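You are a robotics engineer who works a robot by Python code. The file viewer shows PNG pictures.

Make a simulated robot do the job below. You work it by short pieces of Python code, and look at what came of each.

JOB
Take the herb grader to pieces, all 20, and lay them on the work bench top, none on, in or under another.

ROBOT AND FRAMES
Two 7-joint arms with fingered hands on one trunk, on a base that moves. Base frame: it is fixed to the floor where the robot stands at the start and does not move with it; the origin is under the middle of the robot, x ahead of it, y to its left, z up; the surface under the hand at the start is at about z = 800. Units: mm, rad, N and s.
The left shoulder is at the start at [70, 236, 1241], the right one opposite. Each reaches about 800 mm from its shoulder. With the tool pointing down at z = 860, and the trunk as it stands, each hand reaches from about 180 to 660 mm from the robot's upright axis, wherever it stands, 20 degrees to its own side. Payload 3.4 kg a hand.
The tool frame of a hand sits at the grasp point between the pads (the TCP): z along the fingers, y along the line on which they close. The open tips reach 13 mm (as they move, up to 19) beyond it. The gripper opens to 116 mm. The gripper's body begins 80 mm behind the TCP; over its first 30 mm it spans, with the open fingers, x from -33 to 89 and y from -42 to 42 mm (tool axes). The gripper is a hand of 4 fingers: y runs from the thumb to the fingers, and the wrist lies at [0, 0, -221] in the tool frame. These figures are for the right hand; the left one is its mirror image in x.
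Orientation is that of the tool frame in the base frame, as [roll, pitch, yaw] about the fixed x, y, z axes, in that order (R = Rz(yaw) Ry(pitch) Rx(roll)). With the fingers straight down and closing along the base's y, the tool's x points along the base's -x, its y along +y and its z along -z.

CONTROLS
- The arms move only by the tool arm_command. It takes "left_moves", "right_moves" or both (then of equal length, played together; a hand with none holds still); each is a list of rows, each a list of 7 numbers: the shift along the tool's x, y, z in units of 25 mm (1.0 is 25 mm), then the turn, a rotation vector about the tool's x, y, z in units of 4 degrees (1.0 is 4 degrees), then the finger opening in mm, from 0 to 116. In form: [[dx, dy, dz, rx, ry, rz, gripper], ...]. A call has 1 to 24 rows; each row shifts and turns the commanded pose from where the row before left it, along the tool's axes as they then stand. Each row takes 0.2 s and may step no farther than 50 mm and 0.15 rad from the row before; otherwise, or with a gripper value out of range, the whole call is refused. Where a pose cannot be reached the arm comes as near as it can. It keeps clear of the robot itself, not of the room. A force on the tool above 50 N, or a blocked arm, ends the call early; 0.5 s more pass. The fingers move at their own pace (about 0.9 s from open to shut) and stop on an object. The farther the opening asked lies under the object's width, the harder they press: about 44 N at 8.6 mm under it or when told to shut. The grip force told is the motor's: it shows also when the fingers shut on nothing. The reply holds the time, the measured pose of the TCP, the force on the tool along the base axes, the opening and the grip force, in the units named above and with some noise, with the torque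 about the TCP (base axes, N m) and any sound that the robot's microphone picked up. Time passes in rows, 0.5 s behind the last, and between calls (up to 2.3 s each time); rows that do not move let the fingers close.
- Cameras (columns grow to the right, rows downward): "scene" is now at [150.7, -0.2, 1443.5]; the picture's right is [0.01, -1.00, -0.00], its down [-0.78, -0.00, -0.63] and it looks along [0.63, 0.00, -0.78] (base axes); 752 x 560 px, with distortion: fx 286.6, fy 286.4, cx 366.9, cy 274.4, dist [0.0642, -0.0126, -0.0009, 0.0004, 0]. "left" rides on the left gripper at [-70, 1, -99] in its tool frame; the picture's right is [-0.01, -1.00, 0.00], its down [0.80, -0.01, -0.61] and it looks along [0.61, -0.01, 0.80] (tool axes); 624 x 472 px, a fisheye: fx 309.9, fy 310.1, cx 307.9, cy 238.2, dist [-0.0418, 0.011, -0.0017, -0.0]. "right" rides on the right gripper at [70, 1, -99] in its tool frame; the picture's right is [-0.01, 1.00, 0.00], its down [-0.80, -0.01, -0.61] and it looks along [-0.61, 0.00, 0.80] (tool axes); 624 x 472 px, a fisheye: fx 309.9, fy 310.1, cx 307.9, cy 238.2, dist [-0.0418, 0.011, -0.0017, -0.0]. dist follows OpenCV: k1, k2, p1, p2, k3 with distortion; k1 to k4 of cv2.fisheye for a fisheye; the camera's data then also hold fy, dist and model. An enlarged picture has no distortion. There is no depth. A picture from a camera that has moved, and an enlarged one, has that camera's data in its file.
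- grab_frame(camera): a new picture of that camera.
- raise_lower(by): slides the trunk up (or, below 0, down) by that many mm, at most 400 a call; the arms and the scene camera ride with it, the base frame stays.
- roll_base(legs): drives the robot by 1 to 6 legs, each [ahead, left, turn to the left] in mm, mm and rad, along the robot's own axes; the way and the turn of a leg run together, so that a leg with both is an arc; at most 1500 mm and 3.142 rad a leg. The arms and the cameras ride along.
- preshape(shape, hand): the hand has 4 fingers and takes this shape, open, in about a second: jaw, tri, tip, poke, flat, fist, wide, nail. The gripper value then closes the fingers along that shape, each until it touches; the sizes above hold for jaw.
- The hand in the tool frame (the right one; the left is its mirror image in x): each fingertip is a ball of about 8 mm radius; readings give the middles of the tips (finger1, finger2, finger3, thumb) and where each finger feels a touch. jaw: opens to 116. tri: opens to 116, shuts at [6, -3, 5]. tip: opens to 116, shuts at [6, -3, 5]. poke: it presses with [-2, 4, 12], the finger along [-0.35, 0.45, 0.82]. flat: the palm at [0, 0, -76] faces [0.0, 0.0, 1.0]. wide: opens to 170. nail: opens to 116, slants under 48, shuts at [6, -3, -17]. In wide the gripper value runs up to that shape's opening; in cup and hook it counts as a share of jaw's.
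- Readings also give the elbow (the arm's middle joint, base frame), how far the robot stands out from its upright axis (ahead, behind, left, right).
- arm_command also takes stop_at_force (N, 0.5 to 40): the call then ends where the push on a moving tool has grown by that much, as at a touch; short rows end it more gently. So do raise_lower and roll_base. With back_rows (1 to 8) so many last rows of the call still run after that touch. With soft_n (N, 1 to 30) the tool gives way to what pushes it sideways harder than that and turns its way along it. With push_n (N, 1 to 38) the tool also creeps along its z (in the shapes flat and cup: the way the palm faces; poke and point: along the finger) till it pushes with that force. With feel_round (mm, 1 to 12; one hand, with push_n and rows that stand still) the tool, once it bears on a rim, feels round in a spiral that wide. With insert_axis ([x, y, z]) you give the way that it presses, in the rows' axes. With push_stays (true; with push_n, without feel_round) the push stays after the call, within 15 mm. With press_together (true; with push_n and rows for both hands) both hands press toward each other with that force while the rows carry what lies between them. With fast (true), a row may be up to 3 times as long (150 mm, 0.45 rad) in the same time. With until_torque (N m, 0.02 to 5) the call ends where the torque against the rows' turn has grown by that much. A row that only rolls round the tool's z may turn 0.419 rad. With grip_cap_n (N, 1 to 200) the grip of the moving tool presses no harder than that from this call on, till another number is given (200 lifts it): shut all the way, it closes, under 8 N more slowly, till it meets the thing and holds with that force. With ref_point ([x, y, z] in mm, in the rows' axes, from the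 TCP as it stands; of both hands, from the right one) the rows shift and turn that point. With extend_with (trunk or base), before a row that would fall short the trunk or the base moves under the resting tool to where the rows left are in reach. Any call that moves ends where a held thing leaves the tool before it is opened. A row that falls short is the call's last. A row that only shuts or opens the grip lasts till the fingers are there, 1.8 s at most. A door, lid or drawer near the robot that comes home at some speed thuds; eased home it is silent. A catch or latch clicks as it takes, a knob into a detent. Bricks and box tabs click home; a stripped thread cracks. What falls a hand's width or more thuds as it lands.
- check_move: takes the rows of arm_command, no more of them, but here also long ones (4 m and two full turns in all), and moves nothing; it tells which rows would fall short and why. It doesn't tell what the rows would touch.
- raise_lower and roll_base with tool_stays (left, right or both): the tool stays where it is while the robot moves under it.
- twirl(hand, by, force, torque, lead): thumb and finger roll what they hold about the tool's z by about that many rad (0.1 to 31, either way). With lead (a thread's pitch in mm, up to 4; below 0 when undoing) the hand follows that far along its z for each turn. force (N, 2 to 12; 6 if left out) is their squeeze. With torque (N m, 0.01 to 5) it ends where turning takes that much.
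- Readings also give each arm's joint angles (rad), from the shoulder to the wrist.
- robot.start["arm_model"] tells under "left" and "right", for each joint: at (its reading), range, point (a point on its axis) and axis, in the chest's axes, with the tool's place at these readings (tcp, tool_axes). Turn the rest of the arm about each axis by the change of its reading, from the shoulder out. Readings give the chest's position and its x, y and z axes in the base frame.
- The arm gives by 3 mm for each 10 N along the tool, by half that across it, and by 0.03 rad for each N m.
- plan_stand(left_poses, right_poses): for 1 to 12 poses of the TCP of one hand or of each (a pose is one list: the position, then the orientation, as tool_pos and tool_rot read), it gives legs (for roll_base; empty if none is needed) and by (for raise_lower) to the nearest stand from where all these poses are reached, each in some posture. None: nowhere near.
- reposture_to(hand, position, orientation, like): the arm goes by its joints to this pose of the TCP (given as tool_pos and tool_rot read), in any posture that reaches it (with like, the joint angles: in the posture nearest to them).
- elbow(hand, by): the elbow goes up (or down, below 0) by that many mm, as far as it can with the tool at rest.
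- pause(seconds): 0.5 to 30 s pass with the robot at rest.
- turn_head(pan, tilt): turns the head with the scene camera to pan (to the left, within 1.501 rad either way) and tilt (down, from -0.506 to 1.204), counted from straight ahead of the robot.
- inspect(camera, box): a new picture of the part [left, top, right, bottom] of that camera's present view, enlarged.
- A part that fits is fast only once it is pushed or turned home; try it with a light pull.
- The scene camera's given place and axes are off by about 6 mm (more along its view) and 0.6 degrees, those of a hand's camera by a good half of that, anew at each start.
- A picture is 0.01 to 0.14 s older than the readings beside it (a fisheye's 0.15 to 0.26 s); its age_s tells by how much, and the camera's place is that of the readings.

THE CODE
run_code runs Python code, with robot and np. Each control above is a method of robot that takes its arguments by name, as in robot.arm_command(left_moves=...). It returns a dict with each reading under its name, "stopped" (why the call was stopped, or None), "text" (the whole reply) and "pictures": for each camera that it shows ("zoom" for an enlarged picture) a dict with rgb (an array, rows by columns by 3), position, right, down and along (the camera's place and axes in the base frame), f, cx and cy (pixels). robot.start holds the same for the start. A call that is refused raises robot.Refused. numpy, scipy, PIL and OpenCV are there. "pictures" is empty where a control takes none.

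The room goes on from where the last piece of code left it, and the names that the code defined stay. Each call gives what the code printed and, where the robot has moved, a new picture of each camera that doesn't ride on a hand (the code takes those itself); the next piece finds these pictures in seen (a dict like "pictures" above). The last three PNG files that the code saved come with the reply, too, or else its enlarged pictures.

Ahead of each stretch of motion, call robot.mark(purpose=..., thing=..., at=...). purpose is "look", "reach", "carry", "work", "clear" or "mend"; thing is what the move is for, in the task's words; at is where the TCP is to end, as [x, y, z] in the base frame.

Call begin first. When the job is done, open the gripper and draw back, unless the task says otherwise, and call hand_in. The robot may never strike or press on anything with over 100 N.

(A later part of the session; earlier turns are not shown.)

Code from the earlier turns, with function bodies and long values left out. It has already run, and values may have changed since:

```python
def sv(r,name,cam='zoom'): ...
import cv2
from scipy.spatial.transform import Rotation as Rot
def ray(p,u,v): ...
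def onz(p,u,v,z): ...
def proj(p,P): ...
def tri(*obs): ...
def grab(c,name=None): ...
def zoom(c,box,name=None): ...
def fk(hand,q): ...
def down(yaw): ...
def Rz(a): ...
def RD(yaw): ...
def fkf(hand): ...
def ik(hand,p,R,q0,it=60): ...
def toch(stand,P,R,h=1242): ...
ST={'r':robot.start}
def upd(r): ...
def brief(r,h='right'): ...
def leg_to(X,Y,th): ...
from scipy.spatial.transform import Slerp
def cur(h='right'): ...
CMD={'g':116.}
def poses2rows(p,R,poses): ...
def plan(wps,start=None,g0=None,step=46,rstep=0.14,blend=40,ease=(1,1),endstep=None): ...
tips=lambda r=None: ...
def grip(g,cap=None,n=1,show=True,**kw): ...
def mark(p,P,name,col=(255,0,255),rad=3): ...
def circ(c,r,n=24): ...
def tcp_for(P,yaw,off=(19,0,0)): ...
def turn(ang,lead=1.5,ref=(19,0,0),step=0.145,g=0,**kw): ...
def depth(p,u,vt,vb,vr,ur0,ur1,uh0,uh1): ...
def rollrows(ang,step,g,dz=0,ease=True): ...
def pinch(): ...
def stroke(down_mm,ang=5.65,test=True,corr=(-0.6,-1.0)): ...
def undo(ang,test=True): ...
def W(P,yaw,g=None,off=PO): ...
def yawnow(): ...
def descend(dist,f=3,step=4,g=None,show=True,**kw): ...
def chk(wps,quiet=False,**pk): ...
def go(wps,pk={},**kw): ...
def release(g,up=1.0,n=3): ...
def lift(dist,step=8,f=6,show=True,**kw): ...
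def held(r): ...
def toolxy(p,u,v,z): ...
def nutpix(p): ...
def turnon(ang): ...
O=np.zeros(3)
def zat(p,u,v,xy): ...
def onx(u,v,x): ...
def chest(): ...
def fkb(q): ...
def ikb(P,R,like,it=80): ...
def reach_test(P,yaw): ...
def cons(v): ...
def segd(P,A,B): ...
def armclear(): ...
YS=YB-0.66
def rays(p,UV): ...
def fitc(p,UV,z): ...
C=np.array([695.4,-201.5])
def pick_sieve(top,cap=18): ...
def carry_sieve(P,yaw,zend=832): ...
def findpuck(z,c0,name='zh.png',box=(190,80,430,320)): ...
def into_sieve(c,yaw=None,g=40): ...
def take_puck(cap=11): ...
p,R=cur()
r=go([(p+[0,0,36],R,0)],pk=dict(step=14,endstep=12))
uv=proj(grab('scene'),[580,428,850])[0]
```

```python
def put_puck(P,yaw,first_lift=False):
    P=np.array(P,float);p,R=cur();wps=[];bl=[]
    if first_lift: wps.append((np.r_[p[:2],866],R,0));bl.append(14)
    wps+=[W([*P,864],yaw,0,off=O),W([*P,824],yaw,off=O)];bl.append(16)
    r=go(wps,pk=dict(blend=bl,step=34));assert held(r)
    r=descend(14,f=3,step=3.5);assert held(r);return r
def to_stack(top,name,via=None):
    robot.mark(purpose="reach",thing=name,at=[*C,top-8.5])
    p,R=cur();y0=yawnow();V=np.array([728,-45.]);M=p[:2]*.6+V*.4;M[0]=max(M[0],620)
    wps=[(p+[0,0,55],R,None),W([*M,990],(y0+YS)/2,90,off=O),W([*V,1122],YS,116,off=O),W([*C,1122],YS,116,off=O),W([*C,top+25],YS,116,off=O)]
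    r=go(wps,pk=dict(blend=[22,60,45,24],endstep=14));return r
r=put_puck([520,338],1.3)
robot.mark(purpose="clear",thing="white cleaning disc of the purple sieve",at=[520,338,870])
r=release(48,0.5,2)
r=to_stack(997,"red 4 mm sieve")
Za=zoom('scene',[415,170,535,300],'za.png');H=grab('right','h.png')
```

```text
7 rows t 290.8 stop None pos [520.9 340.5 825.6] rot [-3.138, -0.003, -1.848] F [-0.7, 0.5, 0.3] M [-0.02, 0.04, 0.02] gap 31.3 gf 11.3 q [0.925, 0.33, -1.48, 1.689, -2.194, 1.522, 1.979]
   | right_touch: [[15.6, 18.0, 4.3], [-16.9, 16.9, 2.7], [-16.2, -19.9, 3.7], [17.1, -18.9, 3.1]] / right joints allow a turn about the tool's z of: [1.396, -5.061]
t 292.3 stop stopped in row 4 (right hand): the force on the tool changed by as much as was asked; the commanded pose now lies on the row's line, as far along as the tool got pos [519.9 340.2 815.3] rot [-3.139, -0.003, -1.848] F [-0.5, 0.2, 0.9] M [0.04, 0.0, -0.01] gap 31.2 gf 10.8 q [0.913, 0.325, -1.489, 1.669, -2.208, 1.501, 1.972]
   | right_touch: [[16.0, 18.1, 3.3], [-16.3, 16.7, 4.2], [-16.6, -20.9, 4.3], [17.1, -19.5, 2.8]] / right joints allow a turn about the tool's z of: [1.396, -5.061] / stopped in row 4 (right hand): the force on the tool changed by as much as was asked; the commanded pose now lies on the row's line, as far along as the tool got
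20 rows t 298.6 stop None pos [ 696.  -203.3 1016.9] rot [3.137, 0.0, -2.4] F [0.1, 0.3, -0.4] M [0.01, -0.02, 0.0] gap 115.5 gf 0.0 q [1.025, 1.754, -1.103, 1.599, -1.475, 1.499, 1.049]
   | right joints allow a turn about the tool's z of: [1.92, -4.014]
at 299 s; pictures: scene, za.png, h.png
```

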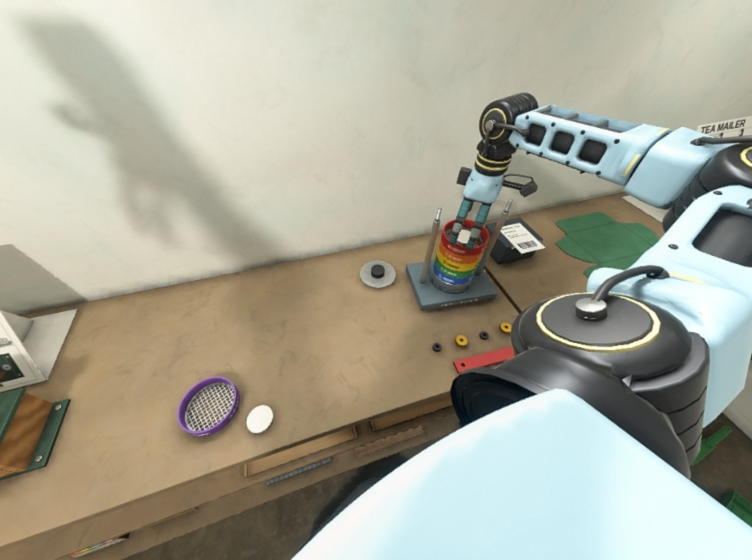

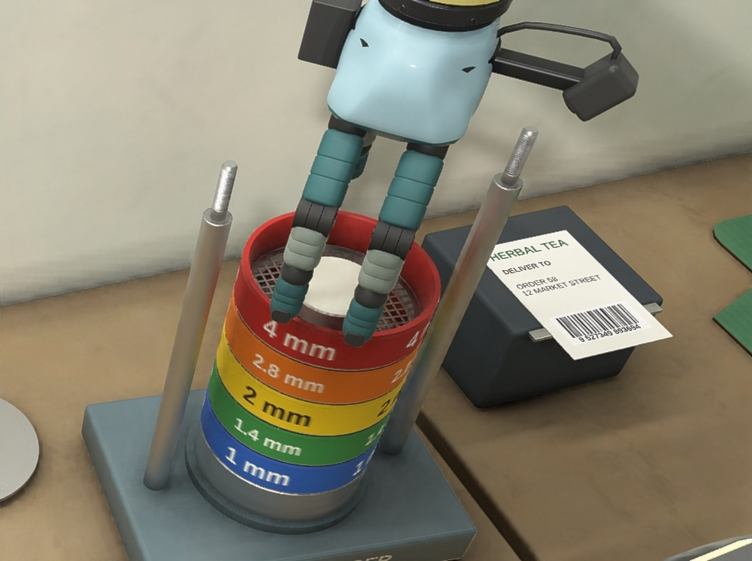

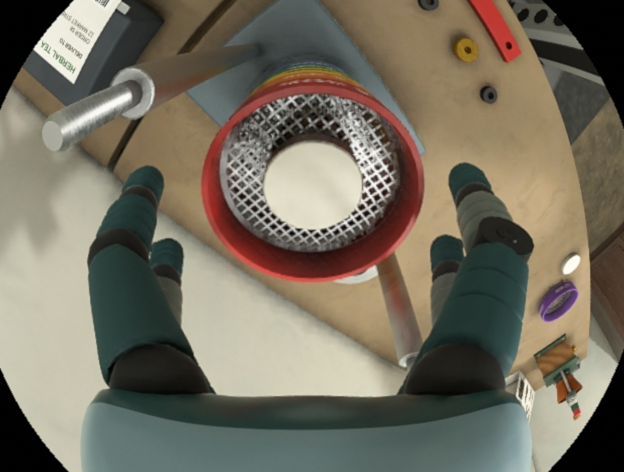

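```python
import re,json
def endtcp(rows24,Rend):
    t=robot.check_move(right_moves=rows24)['text'];ls=t.split('\n')
    ok=ls[0].startswith('every row is in reach')
    m=re.search(r'right fingertips at the last pose.*?: (\[\[.*?\]\])',t)
    F=np.array(json.loads(m.group(1)))
    return ok,ls[0],F.mean(0)-Rend@np.array(ST['r']['right_fingertips']).mean(0)
def thin(p0,R0_,poses):
    k=int(np.ceil(len(poses)/24));idx=list(range(len(poses)-1,-1,-k))[::-1];return poses2rows(p0,R0_,[poses[i] for i in idx])
def go(wps,pk={},show=True,**kw):
    p0,R0_=cur();rows,poses=plan(wps,**pk)
    ok,msg,E=endtcp(thin(p0,R0_,poses),poses[-1][1]);err=poses[-1][0]-E
    if not ok: print(msg[:300]);raise RuntimeError('path not in reach')
    if np.linalg.norm(err)<12:
        d=np.cumsum([np.linalg.norm(b[0]-a[0]) for a,b in zip([(p0,)]+poses[:-1],poses)]);d/=max(d[-1],1e-6)
        poses=[(P+err*f,Q,g) for (P,Q,g),f in zip(poses,d)];rows=poses2rows(p0,R0_,poses)
    else: print('large end error',err);raise RuntimeError('end error')
    k=int(np.ceil(len(rows)/np.ceil(len(rows)/24)))
    for i in range(0,len(rows),k):
        r=upd(robot.arm_command(right_moves=rows[i:i+k],**kw));CMD['g']=rows[min(i+k-1,len(rows)-1)][6]
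        if r['stopped']: break
    if show: print(len(rows),'rows, corr',err,end=' ');brief(r)
    if r['stopped'] or 'out of reach' in r['text']: raise RuntimeError('path ended early: '+str(r['stopped']))
    return r
r=pick_sieve(997)
assert held(r) and not r['stopped'] and r['right_wrist_force'][2]>-3
robot.mark(purpose="carry",thing="red 4 mm sieve",at=[735,320,822])
r=carry_sieve([735,320],1.1,832)
p,R=cur();c,Z=findpuck(818.7,p[:2]);print('puck',c,R.T@(np.r_[c,819]-p))
Zb=zoom('scene',[425,205,515,290],'zb.png')
```

```text
3 rows, corr [-1.1 -0.6 -2.5] t 299.6 stop None pos [ 696.5 -202.7  988.7] rot [-3.142, 0.0, -2.399] F [0.0, 0.5, 0.2] M [0.01, 0.02, 0.02] gap 115.5 gf 0.0 q [0.984, 1.749, -1.155, 1.607, -1.477, 1.401, 1.056]
   | right joints allow a turn about the tool's z of: [1.92, -4.014]
t 301.6 stop None pos [ 696.6 -202.5  988.6] rot [-3.142, 0.002, -2.399] F [0.3, 0.2, 0.9] M [0.02, -0.03, -0.01] gap 92.6 gf 18.0 q [0.984, 1.751, -1.155, 1.607, -1.477, 1.4, 1.056]
   | right_touch: [[17.0, 48.7, 2.9], [-17.2, 48.7, -1.4], [-16.2, -47.9, 2.3], [18.4, -48.8, 2.0]] / right joints allow a turn about the tool's z of: [1.92, -4.014]
   tips [[18.8, 52.8, 5.1], [-19.1, 55.1, 5.1], [-19.3, -53.2, 4.3], [18.9, -52.9, 4.6]]
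t 302.7 stop None pos [ 694.8 -200.5 1002.9] rot [-3.142, 0.002, -2.399] F [-0.3, -0.8, -1.1] M [0.0, -0.03, 0.0] gap 92.6 gf 17.6 q [0.997, 1.754, -1.126, 1.613, -1.477, 1.443, 1.059]
   | right_touch: [[17.2, 48.0, 2.5], [-17.8, 49.1, -1.0], [-16.7, -47.2, 2.3], [18.3, -47.3, 2.3]] / right joints allow a turn about the tool's z of: [1.92, -4.014]
20 rows, corr [-2.   1.8  1.1] t 307.3 stop None pos [735.7 322.8 833.4] rot [-3.138, -0.004, -2.05] F [0.4, -0.9, -0.5] M [0.0, -0.01, -0.01] gap 92.3 gf 18.5 q [1.089, 0.176, -1.271, 0.846, -2.063, 1.407, 1.473]
   | right_touch: [[16.5, 47.8, 1.8], [-18.0, 49.1, -0.6], [-16.5, -47.8, 1.7], [17.8, -48.2, 1.7]] / right joints allow a turn about the tool's z of: [1.571, -4.363]
t 308.8 stop stopped in row 5 (right hand): the force on the tool changed by as much as was asked; the commanded pose now lies on the row's line, as far along as the tool got pos [736.2 323.1 825.7] rot [-3.138, -0.002, -2.05] F [0.3, 0.3, 0.6] M [0.05, 0.05, 0.01] gap 92.2 gf 18.6 q [1.08, 0.164, -1.276, 0.82, -2.066, 1.384, 1.464]
   | right_touch: [[17.6, 47.7, 1.6], [-17.7, 48.6, 0.2], [-18.0, -47.9, 1.9], [17.1, -48.0, 2.0]] / right joints allow a turn about the tool's z of: [1.571, -4.363] / stopped in row 5 (right hand): the force on the tool changed by as much as was asked; the commanded pose now lies on the row's line, as far along as the tool got
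puck [732.3 321.5] [3.2 2.7 6.7]
at 309 s; pictures: scene, zh.png, zb.png
```

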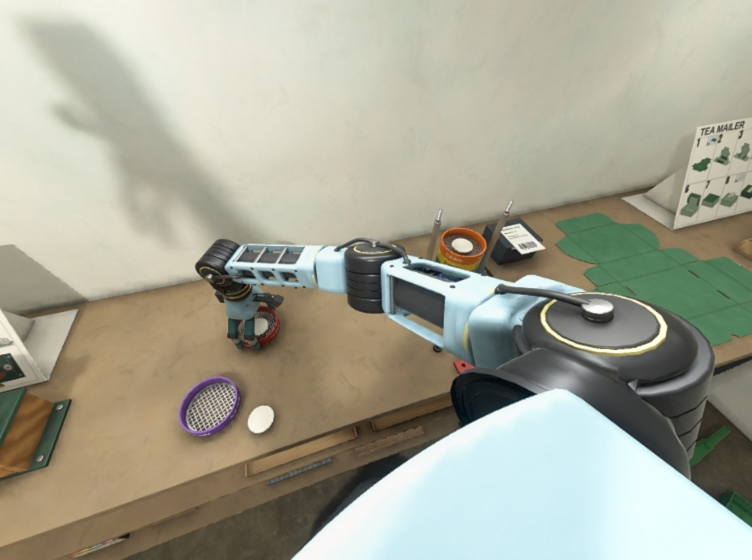

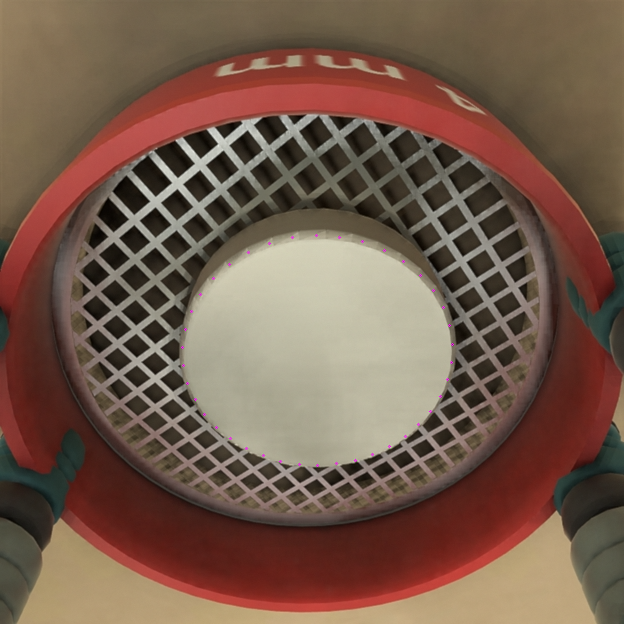

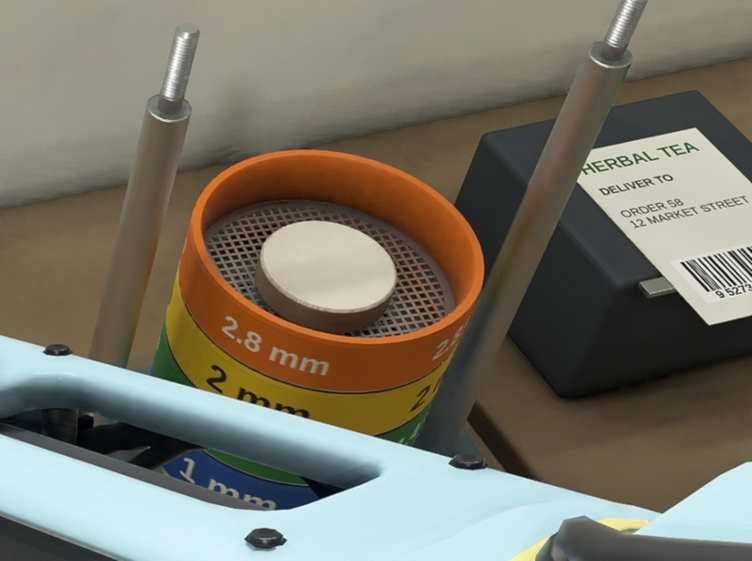

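```python
def into_sieve(c,yaw=None,g=40):
    p,R=cur();Q=R if yaw is None else RD(yaw);c=np.r_[c,0];z0=p[2];zt=z0+33
    poses=[(p+[0,0,.5],R,116),(p+[0,0,3],R,116),(p+[0,0,14],R,116),(p+[0,0,27],R,116)]
    sl=Slerp([0,1],Rot.from_matrix(np.array([R,Q])));n=max(4,int(np.ceil(Rot.from_matrix(R.T@Q).magnitude()/.14)))
    for i in range(1,n+1):
        t=i/n;z=[zt,zt+1.5,zt+1][min(i-1,2)] if i<n else zt-1
        xy=p+(c-p)*min(1,t*1.3);poses.append((np.array([xy[0],xy[1],z]),sl(t).as_matrix(),116 if i==1 else g))
    poses.append((np.array([c[0],c[1],zt-5]),Q,g))
    r=upd(robot.arm_command(right_moves=poses2rows(p,R,poses),grip_cap_n=18));CMD['g']=g;brief(r);assert not r['stopped']
    p,R=cur();T=np.array([c[0],c[1],z0-6]);n=9
    poses=[(np.r_[p[:2]+(T[:2]-p[:2])*.7*min(1,i/3),p[2]+(T[2]-p[2])*i/n],R,g) for i in range(1,n+1)]
    r=upd(robot.arm_command(right_moves=poses2rows(p,R,poses),stop_at_force=3));brief(r);print('   depth vs set-down',cur()[0][2]-z0);return r,cur()[0][2]-z0
for P in ([686,412],[682,408],[678,402]):
    print(P,chk([(cur()[0]+[0,0,42],cur()[1],0),W([*P,864],2.3,0,off=O),W([*P,810],2.3,off=O)],quiet=True))
robot.mark(purpose="reach",thing="white cleaning disc of the red sieve",at=[732.6,321.3,825])
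r,dz=into_sieve([732.7,321.4],1.1)
Z=zoom('right',[190,80,430,320],'zh.png')
if dz<3:
    r=take_puck()
```

```text
[686, 412] True
[682, 408] True
[678, 402] True
t 312.7 stop None pos [732.5 320.4 852. ] rot [3.134, -0.001, -2.034] F [0.0, 0.5, -0.3] M [0.03, 0.0, 0.02] gap 40.9 gf 0.1 q [1.103, 0.225, -1.264, 0.941, -2.046, 1.452, 1.494]
   | right joints allow a turn about the tool's z of: [1.571, -4.538]
t 315.3 stop stopped in row 9 (right hand): the force on the tool changed by as much as was asked; the commanded pose now lies on the row's line, as far along as the tool got pos [731.6 320.2 823.2] rot [3.134, -0.002, -2.034] F [0.4, 0.1, 0.4] M [-0.03, 0.04, 0.01] gap 39.0 gf 0.1 q [1.077, 0.176, -1.281, 0.838, -2.056, 1.386, 1.454]
   | right_touch: [-, -, -, [23.7, -42.0, -7.8]] / right joints allow a turn about the tool's z of: [1.571, -4.363] / stopped in row 9 (right hand): the force on the tool changed by as much as was asked; the commanded pose now lies on the row's line, as far along as the tool got
   depth vs set-down -2.5
t 316.8 stop None pos [732.7 318.8 824.4] rot [3.134, -0.002, -2.034] F [1.1, 0.0, -0.1] M [0.0, 0.04, -0.02] gap 31.9 gf 9.1 q [1.075, 0.182, -1.281, 0.845, -2.056, 1.388, 1.456]
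   | right_touch: [[14.9, 19.6, 4.1], [-15.4, 20.3, 3.9], [-15.1, -20.4, 5.1], [16.0, -18.2, 4.0]] / right joints allow a turn about the tool's z of: [1.571, -4.363]
at 317 s; pictures: scene, zh.png
```

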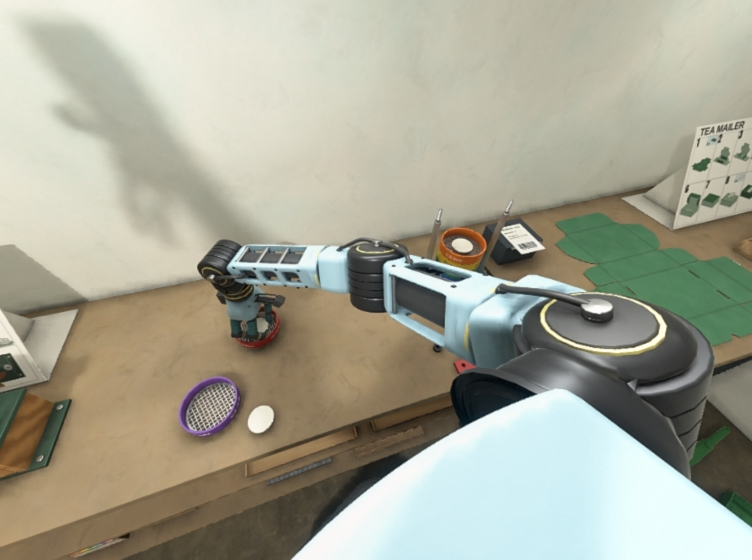

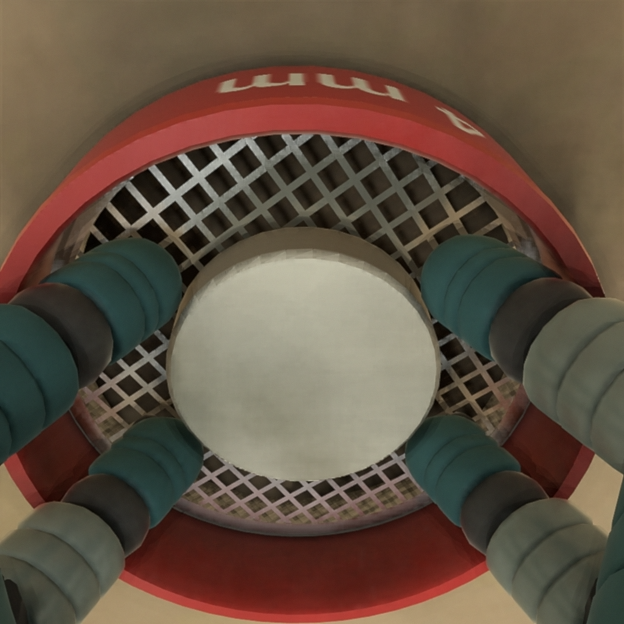

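```python
def get_sieve(top,name,cap=18):
    robot.mark(purpose="reach",thing=name,at=[*C,top-8.5])
    p,R=cur();y0=yawnow();V=np.array([728,-45.]);M=p[:2]*.6+V*.4;M[0]=max(M[0],620)
    wps=[(p+[0,0,55],R,None),W([*M,990],(y0+YS)/2,90,off=O),W([*V,1122],YS,116,off=O),W([*C,1122],YS,116,off=O),W([*C,top-8],YS,116,off=O)]
    r=go(wps,pk=dict(blend=[22,60,45,26],endstep=7))
    assert np.abs(r['right_wrist_force']).max()<3 and not r.get('right_touch')
    r=grip(0,cap=cap,n=3)
    assert held(r)
    return r
robot.mark(purpose="carry",thing="white cleaning disc of the red sieve",at=[686,412,815])
r=put_puck([686,412],2.3,first_lift=True)
robot.mark(purpose="clear",thing="white cleaning disc of the red sieve",at=[686,412,870])
r=release(46,0.5,2)
r=get_sieve(972,"orange 2.8 mm sieve")
robot.mark(purpose="carry",thing="orange 2.8 mm sieve",at=[597,275,823])
r=lift(14,step=4.7,f=10)
Za=zoom('scene',[415,170,535,300],'za.png');H=grab('right','h.png')
```

```text
13 rows, corr [ 0.9 -0.7  0.4] t 321.0 stop None pos [684.1 411.9 824.1] rot [-3.139, -0.003, -0.845] F [-0.4, 0.3, -0.3] M [-0.02, 0.0, 0.04] gap 31.7 gf 11.3 q [1.147, -0.152, -1.417, 0.531, -1.981, 1.312, 0.332]
   | right_touch: [[15.2, 19.8, 3.9], [-15.0, 20.4, 3.9], [-15.3, -19.3, 3.5], [16.9, -18.7, 3.6]] / right joints allow a turn about the tool's z of: [2.618, -3.316]
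t 322.5 stop stopped in row 4 (right hand): the force on the tool changed by as much as was asked; the commanded pose now lies on the row's line, as far along as the tool got pos [685.7 412.4 814.3] rot [-3.141, -0.001, -0.845] F [-0.7, 0.3, 2.9] M [0.0, 0.04, -0.01] gap 31.4 gf 11.0 q [1.138, -0.202, -1.417, 0.428, -1.974, 1.281, 0.284]
   | right_touch: [[14.3, 19.8, 3.9], [-14.4, 19.9, 3.9], [-15.2, -20.2, 3.3], [15.7, -17.8, 4.1]] / right joints allow a turn about the tool's z of: [2.793, -3.316] / stopped in row 4 (right hand): the force on the tool changed by as much as was asked; the commanded pose now lies on the row's line, as far along as the tool got
23 rows, corr [-0.7  0.3 -1. ] t 329.6 stop None pos [ 695.1 -201.8  964. ] rot [3.141, 0.0, -2.403] F [0.5, -0.2, -0.2] M [0.03, 0.02, 0.01] gap 114.5 gf 0.0 q [0.986, 1.728, -1.227, 1.595, -1.487, 1.333, 1.061]
   | right joints allow a turn about the tool's z of: [1.92, -4.014]
t 331.2 stop None pos [ 695.2 -201.7  963.7] rot [3.141, 0.0, -2.403] F [0.0, -0.5, -0.5] M [-0.02, -0.04, 0.02] gap 91.0 gf 17.9 q [0.986, 1.728, -1.227, 1.595, -1.489, 1.332, 1.061]
   | right_touch: [[17.3, 48.5, 2.1], [-17.9, 48.6, 0.9], [-16.7, -48.1, 1.6], [18.4, -48.1, 2.4]] / right joints allow a turn about the tool's z of: [1.92, -4.014]
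   tips [[18.8, 52.1, 4.8], [-18.7, 54.2, 4.5], [-18.7, -53.1, 5.4], [19.6, -52.5, 4.7]]
t 332.5 stop None pos [ 694.4 -200.1  978.9] rot [3.141, 0.0, -2.403] F [-0.6, 0.0, -1.4] M [-0.01, -0.04, 0.04] gap 91.1 gf 17.3 q [0.998, 1.737, -1.199, 1.602, -1.485, 1.374, 1.063]
   | right_touch: [[16.8, 48.1, 1.2], [-17.9, 49.3, 1.1], [-17.6, -48.7, 2.7], [18.0, -48.2, 1.7]] / right joints allow a turn about the tool's z of: [1.92, -4.014]
at 332 s; pictures: scene, za.png, h.png
```

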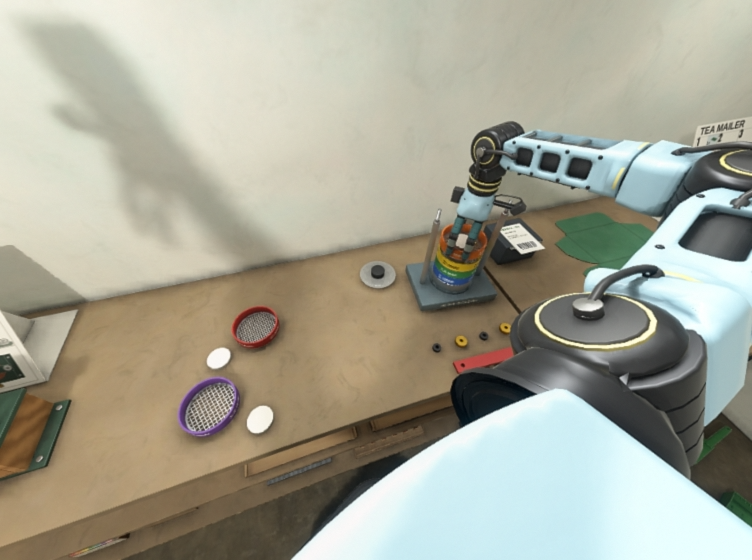

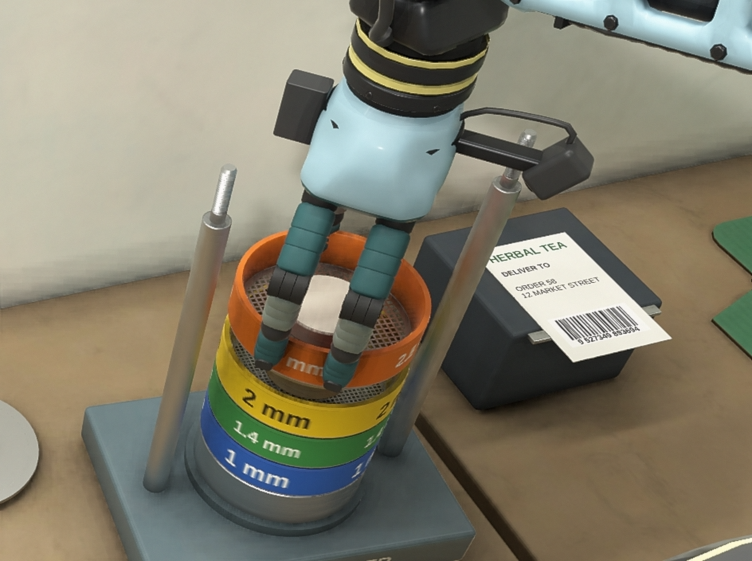

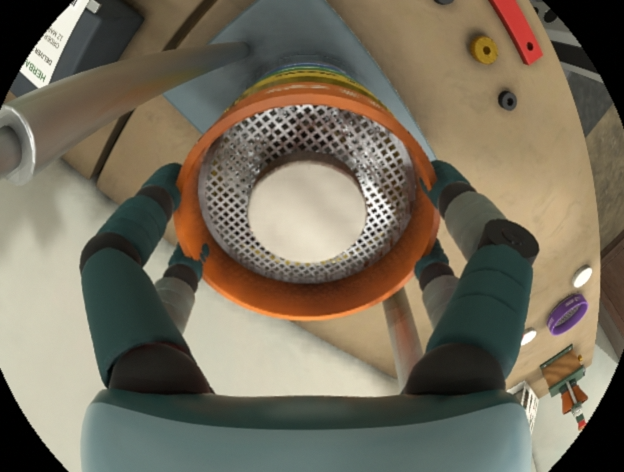

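```python
r=carry_sieve([603,272],0.9,832)
p,R=cur();c,Z=findpuck(p[2]-5,p[:2]);print('puck',c,R.T@(np.r_[c,p[2]-5]-p))
Zb=zoom('scene',[425,205,515,290],'zb.png')
```

```text
20 rows, corr [-1.   0.9  1.1] t 337.9 stop None pos [603.7 273.6 833. ] rot [3.139, -0.002, -2.243] F [0.6, 0.2, -0.9] M [-0.01, 0.02, -0.01] gap 90.6 gf 18.3 q [0.92, 0.56, -1.351, 1.689, -2.126, 1.489, 2.119]
   | right_touch: [[16.2, 47.8, 3.2], [-17.9, 49.8, 1.3], [-16.8, -47.7, 2.0], [17.9, -47.6, 2.2]] / right joints allow a turn about the tool's z of: [1.396, -5.236]
t 339.2 stop stopped in row 4 (right hand): the force on the tool changed by as much as was asked; the commanded pose now lies on the row's line, as far along as the tool got pos [603.3 272.  826.9] rot [3.139, -0.002, -2.243] F [-0.3, 0.2, -2.1] M [0.03, 0.01, 0.03] gap 90.0 gf 17.7 q [0.909, 0.56, -1.356, 1.682, -2.136, 1.477, 2.115]
   | right_touch: [[16.9, 47.6, 2.2], [-17.6, 49.2, 1.9], [-16.8, -47.8, 1.5], [17.4, -48.4, 1.8]] / right joints allow a turn about the tool's z of: [1.396, -5.236] / stopped in row 4 (right hand): the force on the tool changed by as much as was asked; the commanded pose now lies on the row's line, as far along as the tool got
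puck [599.9 270.1] [3.6 1.5 5. ]
at 339 s; pictures: scene, zh.png, zb.png
```

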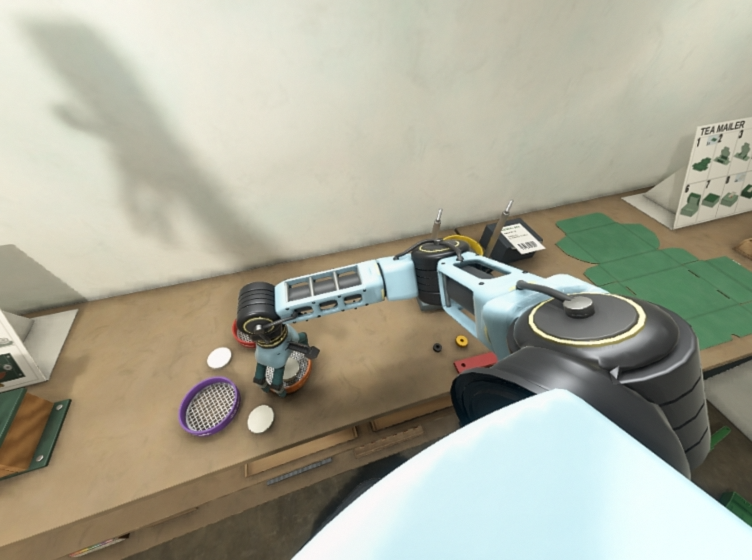

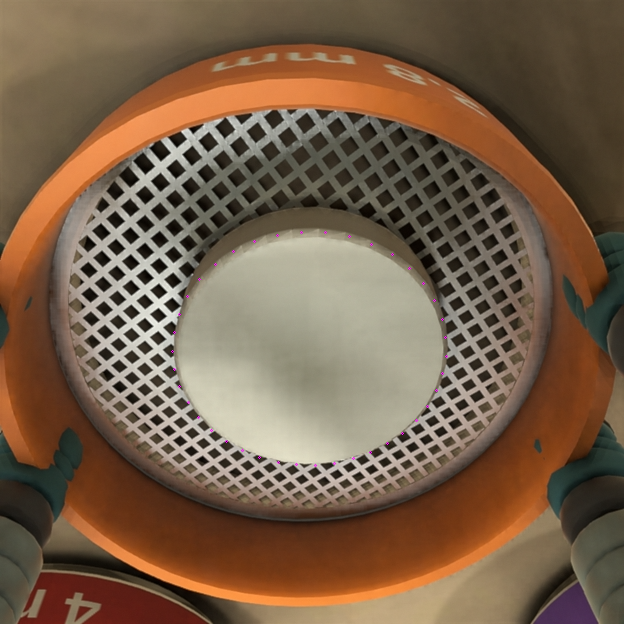

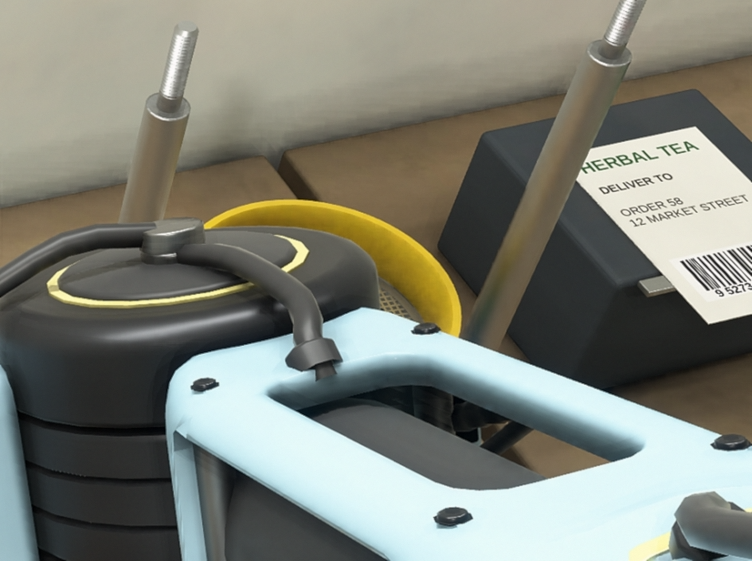

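```python
def into_sieve(c,g=40):
    p,R=cur();c=np.r_[c,0];z0=p[2];zt=max(z0,824)+31
    poses=[(p+[0,0,0],R,116),(p+[0,0,2],R,116),(p+[0,0,13],R,116),(np.r_[p[:2],zt-6],R,116)]
    for i,z in enumerate([zt,zt+1.5,zt+1,zt-1,zt-5]):
        xy=p+(c-p)*min(1,(i+1)/3);poses.append((np.array([xy[0],xy[1],z]),R,116 if i==0 else g))
    r=upd(robot.arm_command(right_moves=poses2rows(p,R,poses),grip_cap_n=18));CMD['g']=g;brief(r);assert not r['stopped']
    p,R=cur();T=np.array([c[0],c[1],816]);n=9
    poses=[(np.r_[p[:2]+(T[:2]-p[:2])*.6*min(1,i/3),p[2]+(T[2]-p[2])*i/n],R,g) for i in range(1,n+1)]
    r=upd(robot.arm_command(right_moves=poses2rows(p,R,poses),stop_at_force=3));brief(r);return r,cur()[0][2]
def puck_out(c,name,P,yaw):
    robot.mark(purpose="reach",thing=name,at=[float(c[0]),float(c[1]),823])
    r,z=into_sieve(c);zoom('right',[190,80,430,320],'zh.png')
    assert z<826.5,z
    r=take_puck();assert sum(t is not None for t in r['right_touch'])>=3
    robot.mark(purpose="carry",thing=name,at=[*P,815])
    r=put_puck(P,yaw,first_lift=True)
    robot.mark(purpose="clear",thing=name,at=[*P,870])
    return release(46,0.5,2)
p,R=cur()
r=puck_out(c*.85+p[:2]*.15,"white cleaning disc of the orange sieve",[510,212],1.2)
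r=get_sieve(947,"yellow 2 mm sieve")
robot.mark(purpose="carry",thing="yellow 2 mm sieve",at=[812,112,823])
r=lift(14,step=4.7,f=10)
Za=zoom('scene',[415,170,535,300],'za.png');H=grab('right','h.png')
```

```text
t 342.5 stop None pos [599.9 270.8 852.1] rot [3.139, -0.002, -2.243] F [0.2, 0.4, 0.0] M [0.04, -0.02, 0.0] gap 42.5 gf 6.9 q [0.937, 0.583, -1.33, 1.752, -2.103, 1.536, 2.142]
   | right joints allow a turn about the tool's z of: [1.396, -5.236]
t 344.9 stop stopped in row 9 (right hand): the force on the tool changed by as much as was asked; the commanded pose now lies on the row's line, as far along as the tool got pos [600.8 270.4 822.9] rot [3.139, -0.004, -2.243] F [0.0, -0.1, 0.7] M [0.0, 0.01, -0.01] gap 39.2 gf 0.2 q [0.899, 0.562, -1.356, 1.686, -2.143, 1.475, 2.119]
   | right_touch: [[21.5, 42.7, -8.3], -, -, -] / right joints allow a turn about the tool's z of: [1.396, -5.236] / stopped in row 9 (right hand): the force on the tool changed by as much as was asked; the commanded pose now lies on the row's line, as far along as the tool got
t 346.5 stop None pos [600.6 270.6 823.5] rot [3.139, -0.002, -2.243] F [-0.6, -0.8, 0.7] M [0.0, -0.01, 0.0] gap 30.8 gf 7.3 q [0.901, 0.562, -1.356, 1.686, -2.143, 1.475, 2.119]
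   | right_touch: [[15.7, 18.4, 3.9], [-16.9, 17.0, 3.5], [-16.4, -19.6, 3.5], [16.7, -17.5, 3.6]] / right joints allow a turn about the tool's z of: [1.396, -5.236]
8 rows, corr [-0.2  0.8  0.2] t 348.7 stop None pos [509.1 211.6 824.4] rot [-3.137, 0.006, -1.938] F [0.1, 0.6, -0.2] M [0.0, -0.01, -0.01] gap 30.6 gf 8.0 q [0.799, 0.799, -1.454, 2.122, -2.264, 1.473, 2.047]
   | right_touch: [[16.3, 18.8, 4.4], [-17.1, 16.7, 3.5], [-15.3, -19.4, 4.0], [17.0, -17.0, 4.4]] / right joints allow a turn about the tool's z of: [1.571, -5.411]
t 350.3 stop stopped in row 4 (right hand): the force on the tool changed by as much as was asked; the commanded pose now lies on the row's line, as far along as the tool got pos [510.2 211.5 814.8] rot [-3.137, 0.004, -1.938] F [-0.3, 0.0, 0.0] M [0.0, 0.0, 0.01] gap 30.7 gf 9.3 q [0.787, 0.787, -1.461, 2.091, -2.279, 1.454, 2.037]
   | right_touch: [[16.4, 19.3, 4.0], [-16.7, 16.5, 3.7], [-16.4, -20.1, 4.2], [17.6, -18.8, 3.7]] / right joints allow a turn about the tool's z of: [1.571, -5.411] / stopped in row 4 (right hand): the force on the tool changed by as much as was asked; the commanded pose now lies on the row's line, as far along as the tool got
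21 rows, corr [ 0.4 -0.5 -0. ] t 356.8 stop None pos [ 695.3 -200.6  937.4] rot [-3.141, -0.003, -2.401] F [1.2, -0.7, 0.3] M [0.0, -0.02, 0.01] gap 115.3 gf 0.1 q [0.918, 1.705, -1.234, 1.58, -1.494, 1.258, 1.063]
   | right joints allow a turn about the tool's z of: [1.92, -4.014]
t 358.3 stop None pos [ 695.4 -200.6  937.5] rot [-3.141, -0.003, -2.401] F [-0.3, 0.0, 0.6] M [0.03, -0.01, 0.0] gap 92.7 gf 18.3 q [0.918, 1.705, -1.234, 1.58, -1.492, 1.26, 1.061]
   | right_touch: [[17.4, 48.3, 1.8], [-18.1, 48.5, 0.3], [-17.4, -48.0, 2.8], [18.3, -48.6, 1.6]] / right joints allow a turn about the tool's z of: [1.92, -4.014]
   tips [[19.0, 52.5, 4.8], [-19.7, 55.3, 5.0], [-19.2, -52.3, 5.0], [18.9, -53.0, 4.4]]
t 359.4 stop None pos [ 695.2 -200.9  952. ] rot [-3.141, -0.005, -2.401] F [0.1, -0.6, -0.9] M [0.0, 0.01, -0.01] gap 92.6 gf 17.8 q [0.93, 1.723, -1.21, 1.593, -1.489, 1.295, 1.063]
   | right_touch: [[16.7, 47.1, 2.4], [-17.7, 48.5, 0.1], [-17.4, -48.1, 2.7], [18.1, -47.5, 1.9]] / right joints allow a turn about the tool's z of: [1.92, -4.014]
at 359 s; pictures: scene, zh.png, za.png, h.png
```

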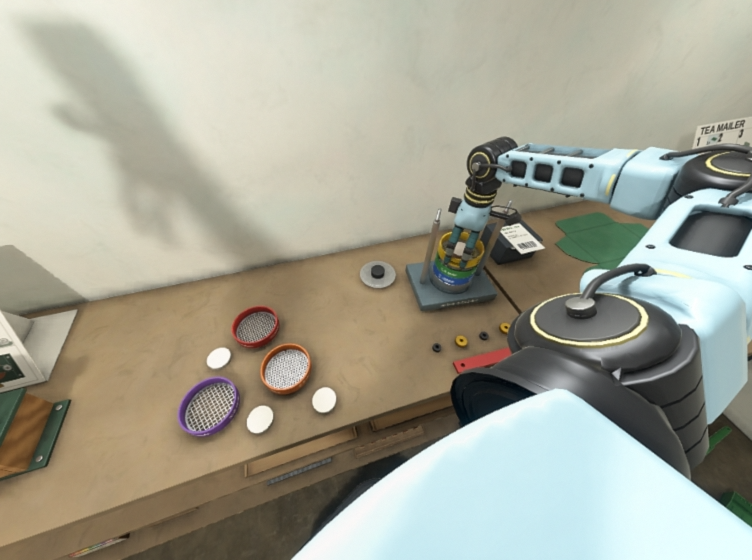

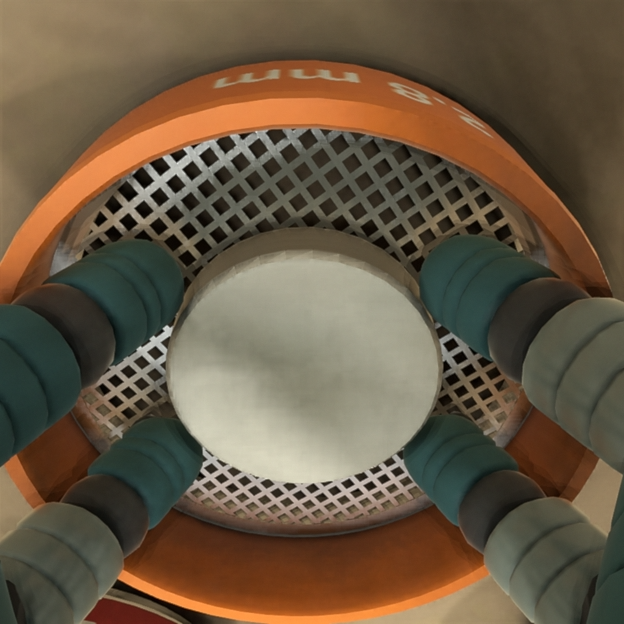

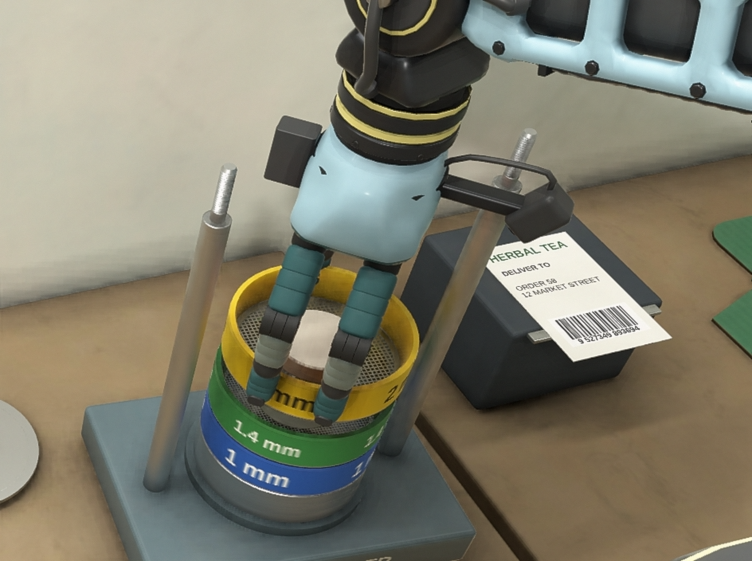

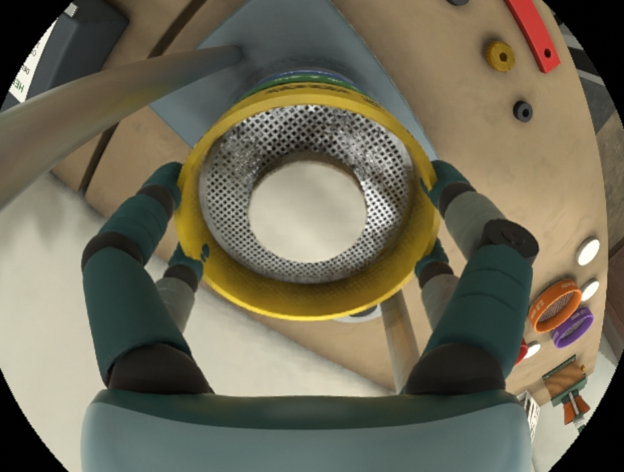

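```python
r=carry_sieve([810,112],0.8,832);print(armclear())
p,R=cur();c,Z=findpuck(p[2]-5.5,p[:2]);print('puck',c,R.T@(np.r_[c,p[2]-5.5]-p))
```

```text
18 rows, corr [-0.9  0.5 -1.3] t 364.4 stop None pos [809.9 111.2 830.9] rot [3.138, 0.001, -2.342] F [-0.7, 0.0, -0.6] M [0.0, -0.02, 0.01] gap 92.4 gf 18.1 q [1.004, 0.637, -1.14, 0.965, -1.979, 1.374, 1.396]
   | right_touch: [[17.0, 48.0, 1.9], [-17.8, 48.3, 0.2], [-17.9, -48.1, 2.1], [17.8, -47.7, 2.4]] / right joints allow a turn about the tool's z of: [1.571, -4.363]
t 365.8 stop stopped in row 4 (right hand): the force on the tool changed by as much as was asked; the commanded pose now lies on the row's line, as far along as the tool got pos [811.6 111.9 825.5] rot [-3.141, 0.001, -2.342] F [-0.3, 0.8, 0.9] M [-0.06, -0.03, 0.02] gap 92.4 gf 18.5 q [1.004, 0.62, -1.143, 0.935, -1.983, 1.361, 1.388]
   | right_touch: [[16.5, 47.9, 2.2], [-17.6, 48.7, 0.4], [-16.7, -47.9, 1.9], [18.5, -48.4, 2.9]] / right joints allow a turn about the tool's z of: [1.571, -4.363] / stopped in row 4 (right hand): the force on the tool changed by as much as was asked; the commanded pose now lies on the row's line, as far along as the tool got
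([np.float64(156.0), np.float64(283.0)], array([ 548.6,  -37.4, 1126.2]), array([ 811.4,  111.8, 1046.5]))
puck [809. 113.] [1.  2.6 5.5]
at 366 s; pictures: scene, zh.png
```

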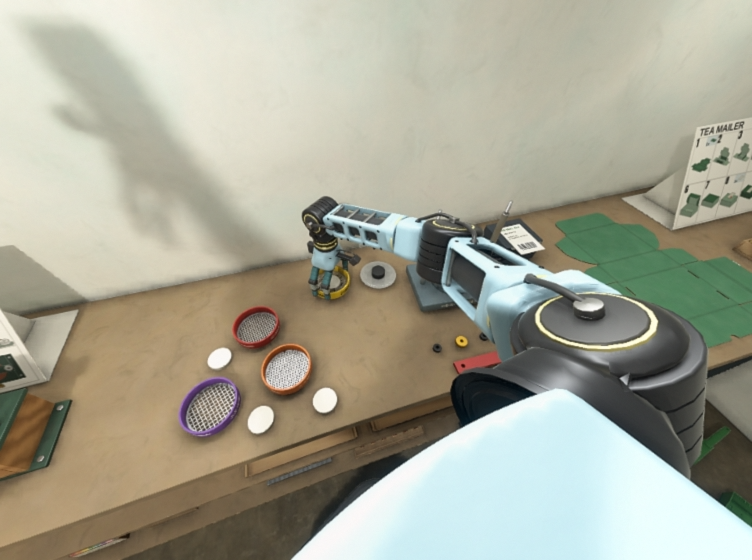

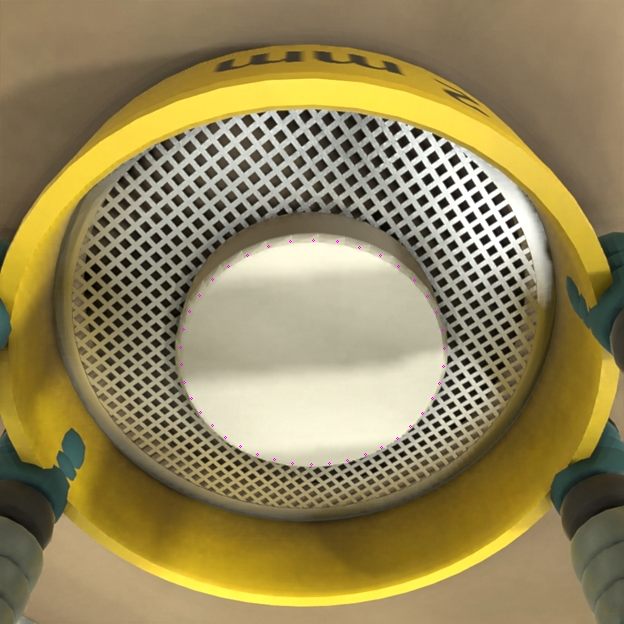

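```python
p,R=cur();c=(p+R@np.array([2.0,1.7,0]))[:2]
r=puck_out(c,"white cleaning disc of the yellow sieve",[803,222],0.9)
r=get_sieve(922,"green 1.4 mm sieve")
robot.mark(purpose="carry",thing="green 1.4 mm sieve",at=[698,182,824])
r=lift(14,step=4.7,f=10);print(armclear())
Za=zoom('scene',[405,150,545,300],'za.png');H=grab('right','h.png')
```

```text
t 368.8 stop None pos [808.2 112.1 852.1] rot [3.138, 0.0, -2.342] F [-0.3, 0.8, 0.1] M [0.01, 0.02, -0.01] gap 42.5 gf 7.6 q [1.021, 0.677, -1.131, 1.047, -1.97, 1.421, 1.433]
   | right joints allow a turn about the tool's z of: [1.571, -4.363]
t 371.3 stop stopped in row 9 (right hand): the force on the tool changed by as much as was asked; the commanded pose now lies on the row's line, as far along as the tool got pos [809.1 112.5 822.7] rot [3.14, 0.0, -2.342] F [-0.2, 1.0, -0.2] M [-0.03, -0.01, 0.05] gap 39.9 gf 0.0 q [0.997, 0.627, -1.145, 0.944, -1.981, 1.353, 1.389]
   | right_touch: [[22.1, 43.5, -9.3], -, -, [23.3, -41.9, -8.7]] / right joints allow a turn about the tool's z of: [1.571, -4.363] / stopped in row 9 (right hand): the force on the tool changed by as much as was asked; the commanded pose now lies on the row's line, as far along as the tool got
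t 372.6 stop None pos [807.9 110.9 822.9] rot [3.138, 0.0, -2.342] F [0.2, 0.0, 1.3] M [0.01, 0.0, -0.05] gap 30.8 gf 10.4 q [0.995, 0.628, -1.145, 0.949, -1.981, 1.354, 1.393]
   | right_touch: [[16.1, 19.1, 4.3], [-16.3, 16.9, 4.1], [-15.9, -20.2, 4.4], [17.6, -18.1, 2.9]] / right joints allow a turn about the tool's z of: [1.571, -4.363]
8 rows, corr [ 0.  -0.6  0.3] t 374.7 stop None pos [805.1 221.  824.9] rot [3.141, -0.004, -2.244] F [0.9, 0.6, -0.4] M [0.01, -0.02, 0.03] gap 30.7 gf 10.6 q [1.098, 0.298, -1.201, 0.67, -2.025, 1.351, 1.367]
   | right_touch: [[15.4, 19.3, 3.5], [-16.6, 17.1, 2.7], [-15.2, -20.2, 4.0], [17.7, -18.5, 3.5]] / right joints allow a turn about the tool's z of: [1.745, -4.363]
t 376.2 stop stopped in row 4 (right hand): the force on the tool changed by as much as was asked; the commanded pose now lies on the row's line, as far along as the tool got pos [803.9 221.1 814.3] rot [-3.14, -0.002, -2.244] F [0.7, 0.1, 1.1] M [0.04, -0.05, 0.02] gap 30.4 gf 10.7 q [1.093, 0.265, -1.204, 0.607, -2.025, 1.319, 1.342]
   | right_touch: [[16.3, 18.8, 4.3], [-18.1, 17.4, 3.1], [-16.0, -19.7, 3.9], [17.5, -18.9, 2.4]] / right joints allow a turn about the tool's z of: [1.745, -4.363] / stopped in row 4 (right hand): the force on the tool changed by as much as was asked; the commanded pose now lies on the row's line, as far along as the tool got
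20 rows, corr [-0.3  0.4  2. ] t 382.0 stop None pos [ 695.1 -201.9  914.6] rot [3.139, 0.004, -2.401] F [-0.9, -0.6, 0.4] M [0.0, -0.01, 0.0] gap 115.8 gf 0.0 q [0.859, 1.679, -1.248, 1.552, -1.485, 1.182, 1.054]
   | right joints allow a turn about the tool's z of: [1.92, -4.014]
t 383.7 stop None pos [ 695.2 -201.9  914.8] rot [3.141, 0.006, -2.401] F [0.3, 0.2, -0.4] M [0.03, -0.02, 0.0] gap 92.3 gf 18.2 q [0.859, 1.679, -1.248, 1.553, -1.485, 1.18, 1.054]
   | right_touch: [[17.7, 48.8, 3.2], [-17.6, 49.0, 2.1], [-17.2, -48.1, 3.1], [18.3, -47.8, 2.6]] / right joints allow a turn about the tool's z of: [1.92, -4.014]
   tips [[19.4, 53.0, 5.1], [-19.0, 54.1, 4.6], [-19.0, -53.1, 5.1], [19.2, -52.9, 5.7]]
t 384.8 stop None pos [ 694.6 -202.4  927.8] rot [3.141, 0.006, -2.401] F [0.5, 0.0, -0.5] M [-0.03, 0.02, 0.03] gap 92.1 gf 18.3 q [0.869, 1.698, -1.227, 1.569, -1.482, 1.211, 1.056]
   | right_touch: [[16.0, 48.1, 2.7], [-17.4, 48.4, 1.8], [-16.8, -47.0, 3.1], [17.9, -47.7, 3.6]] / right joints allow a turn about the tool's z of: [1.92, -4.014]
([np.float64(114.0), np.float64(112.0)], array([ 406.6, -236.3, 1254.7]), array([ 693.7, -203.4, 1148.8]))
at 385 s; pictures: scene, zh.png, za.png, h.png
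```

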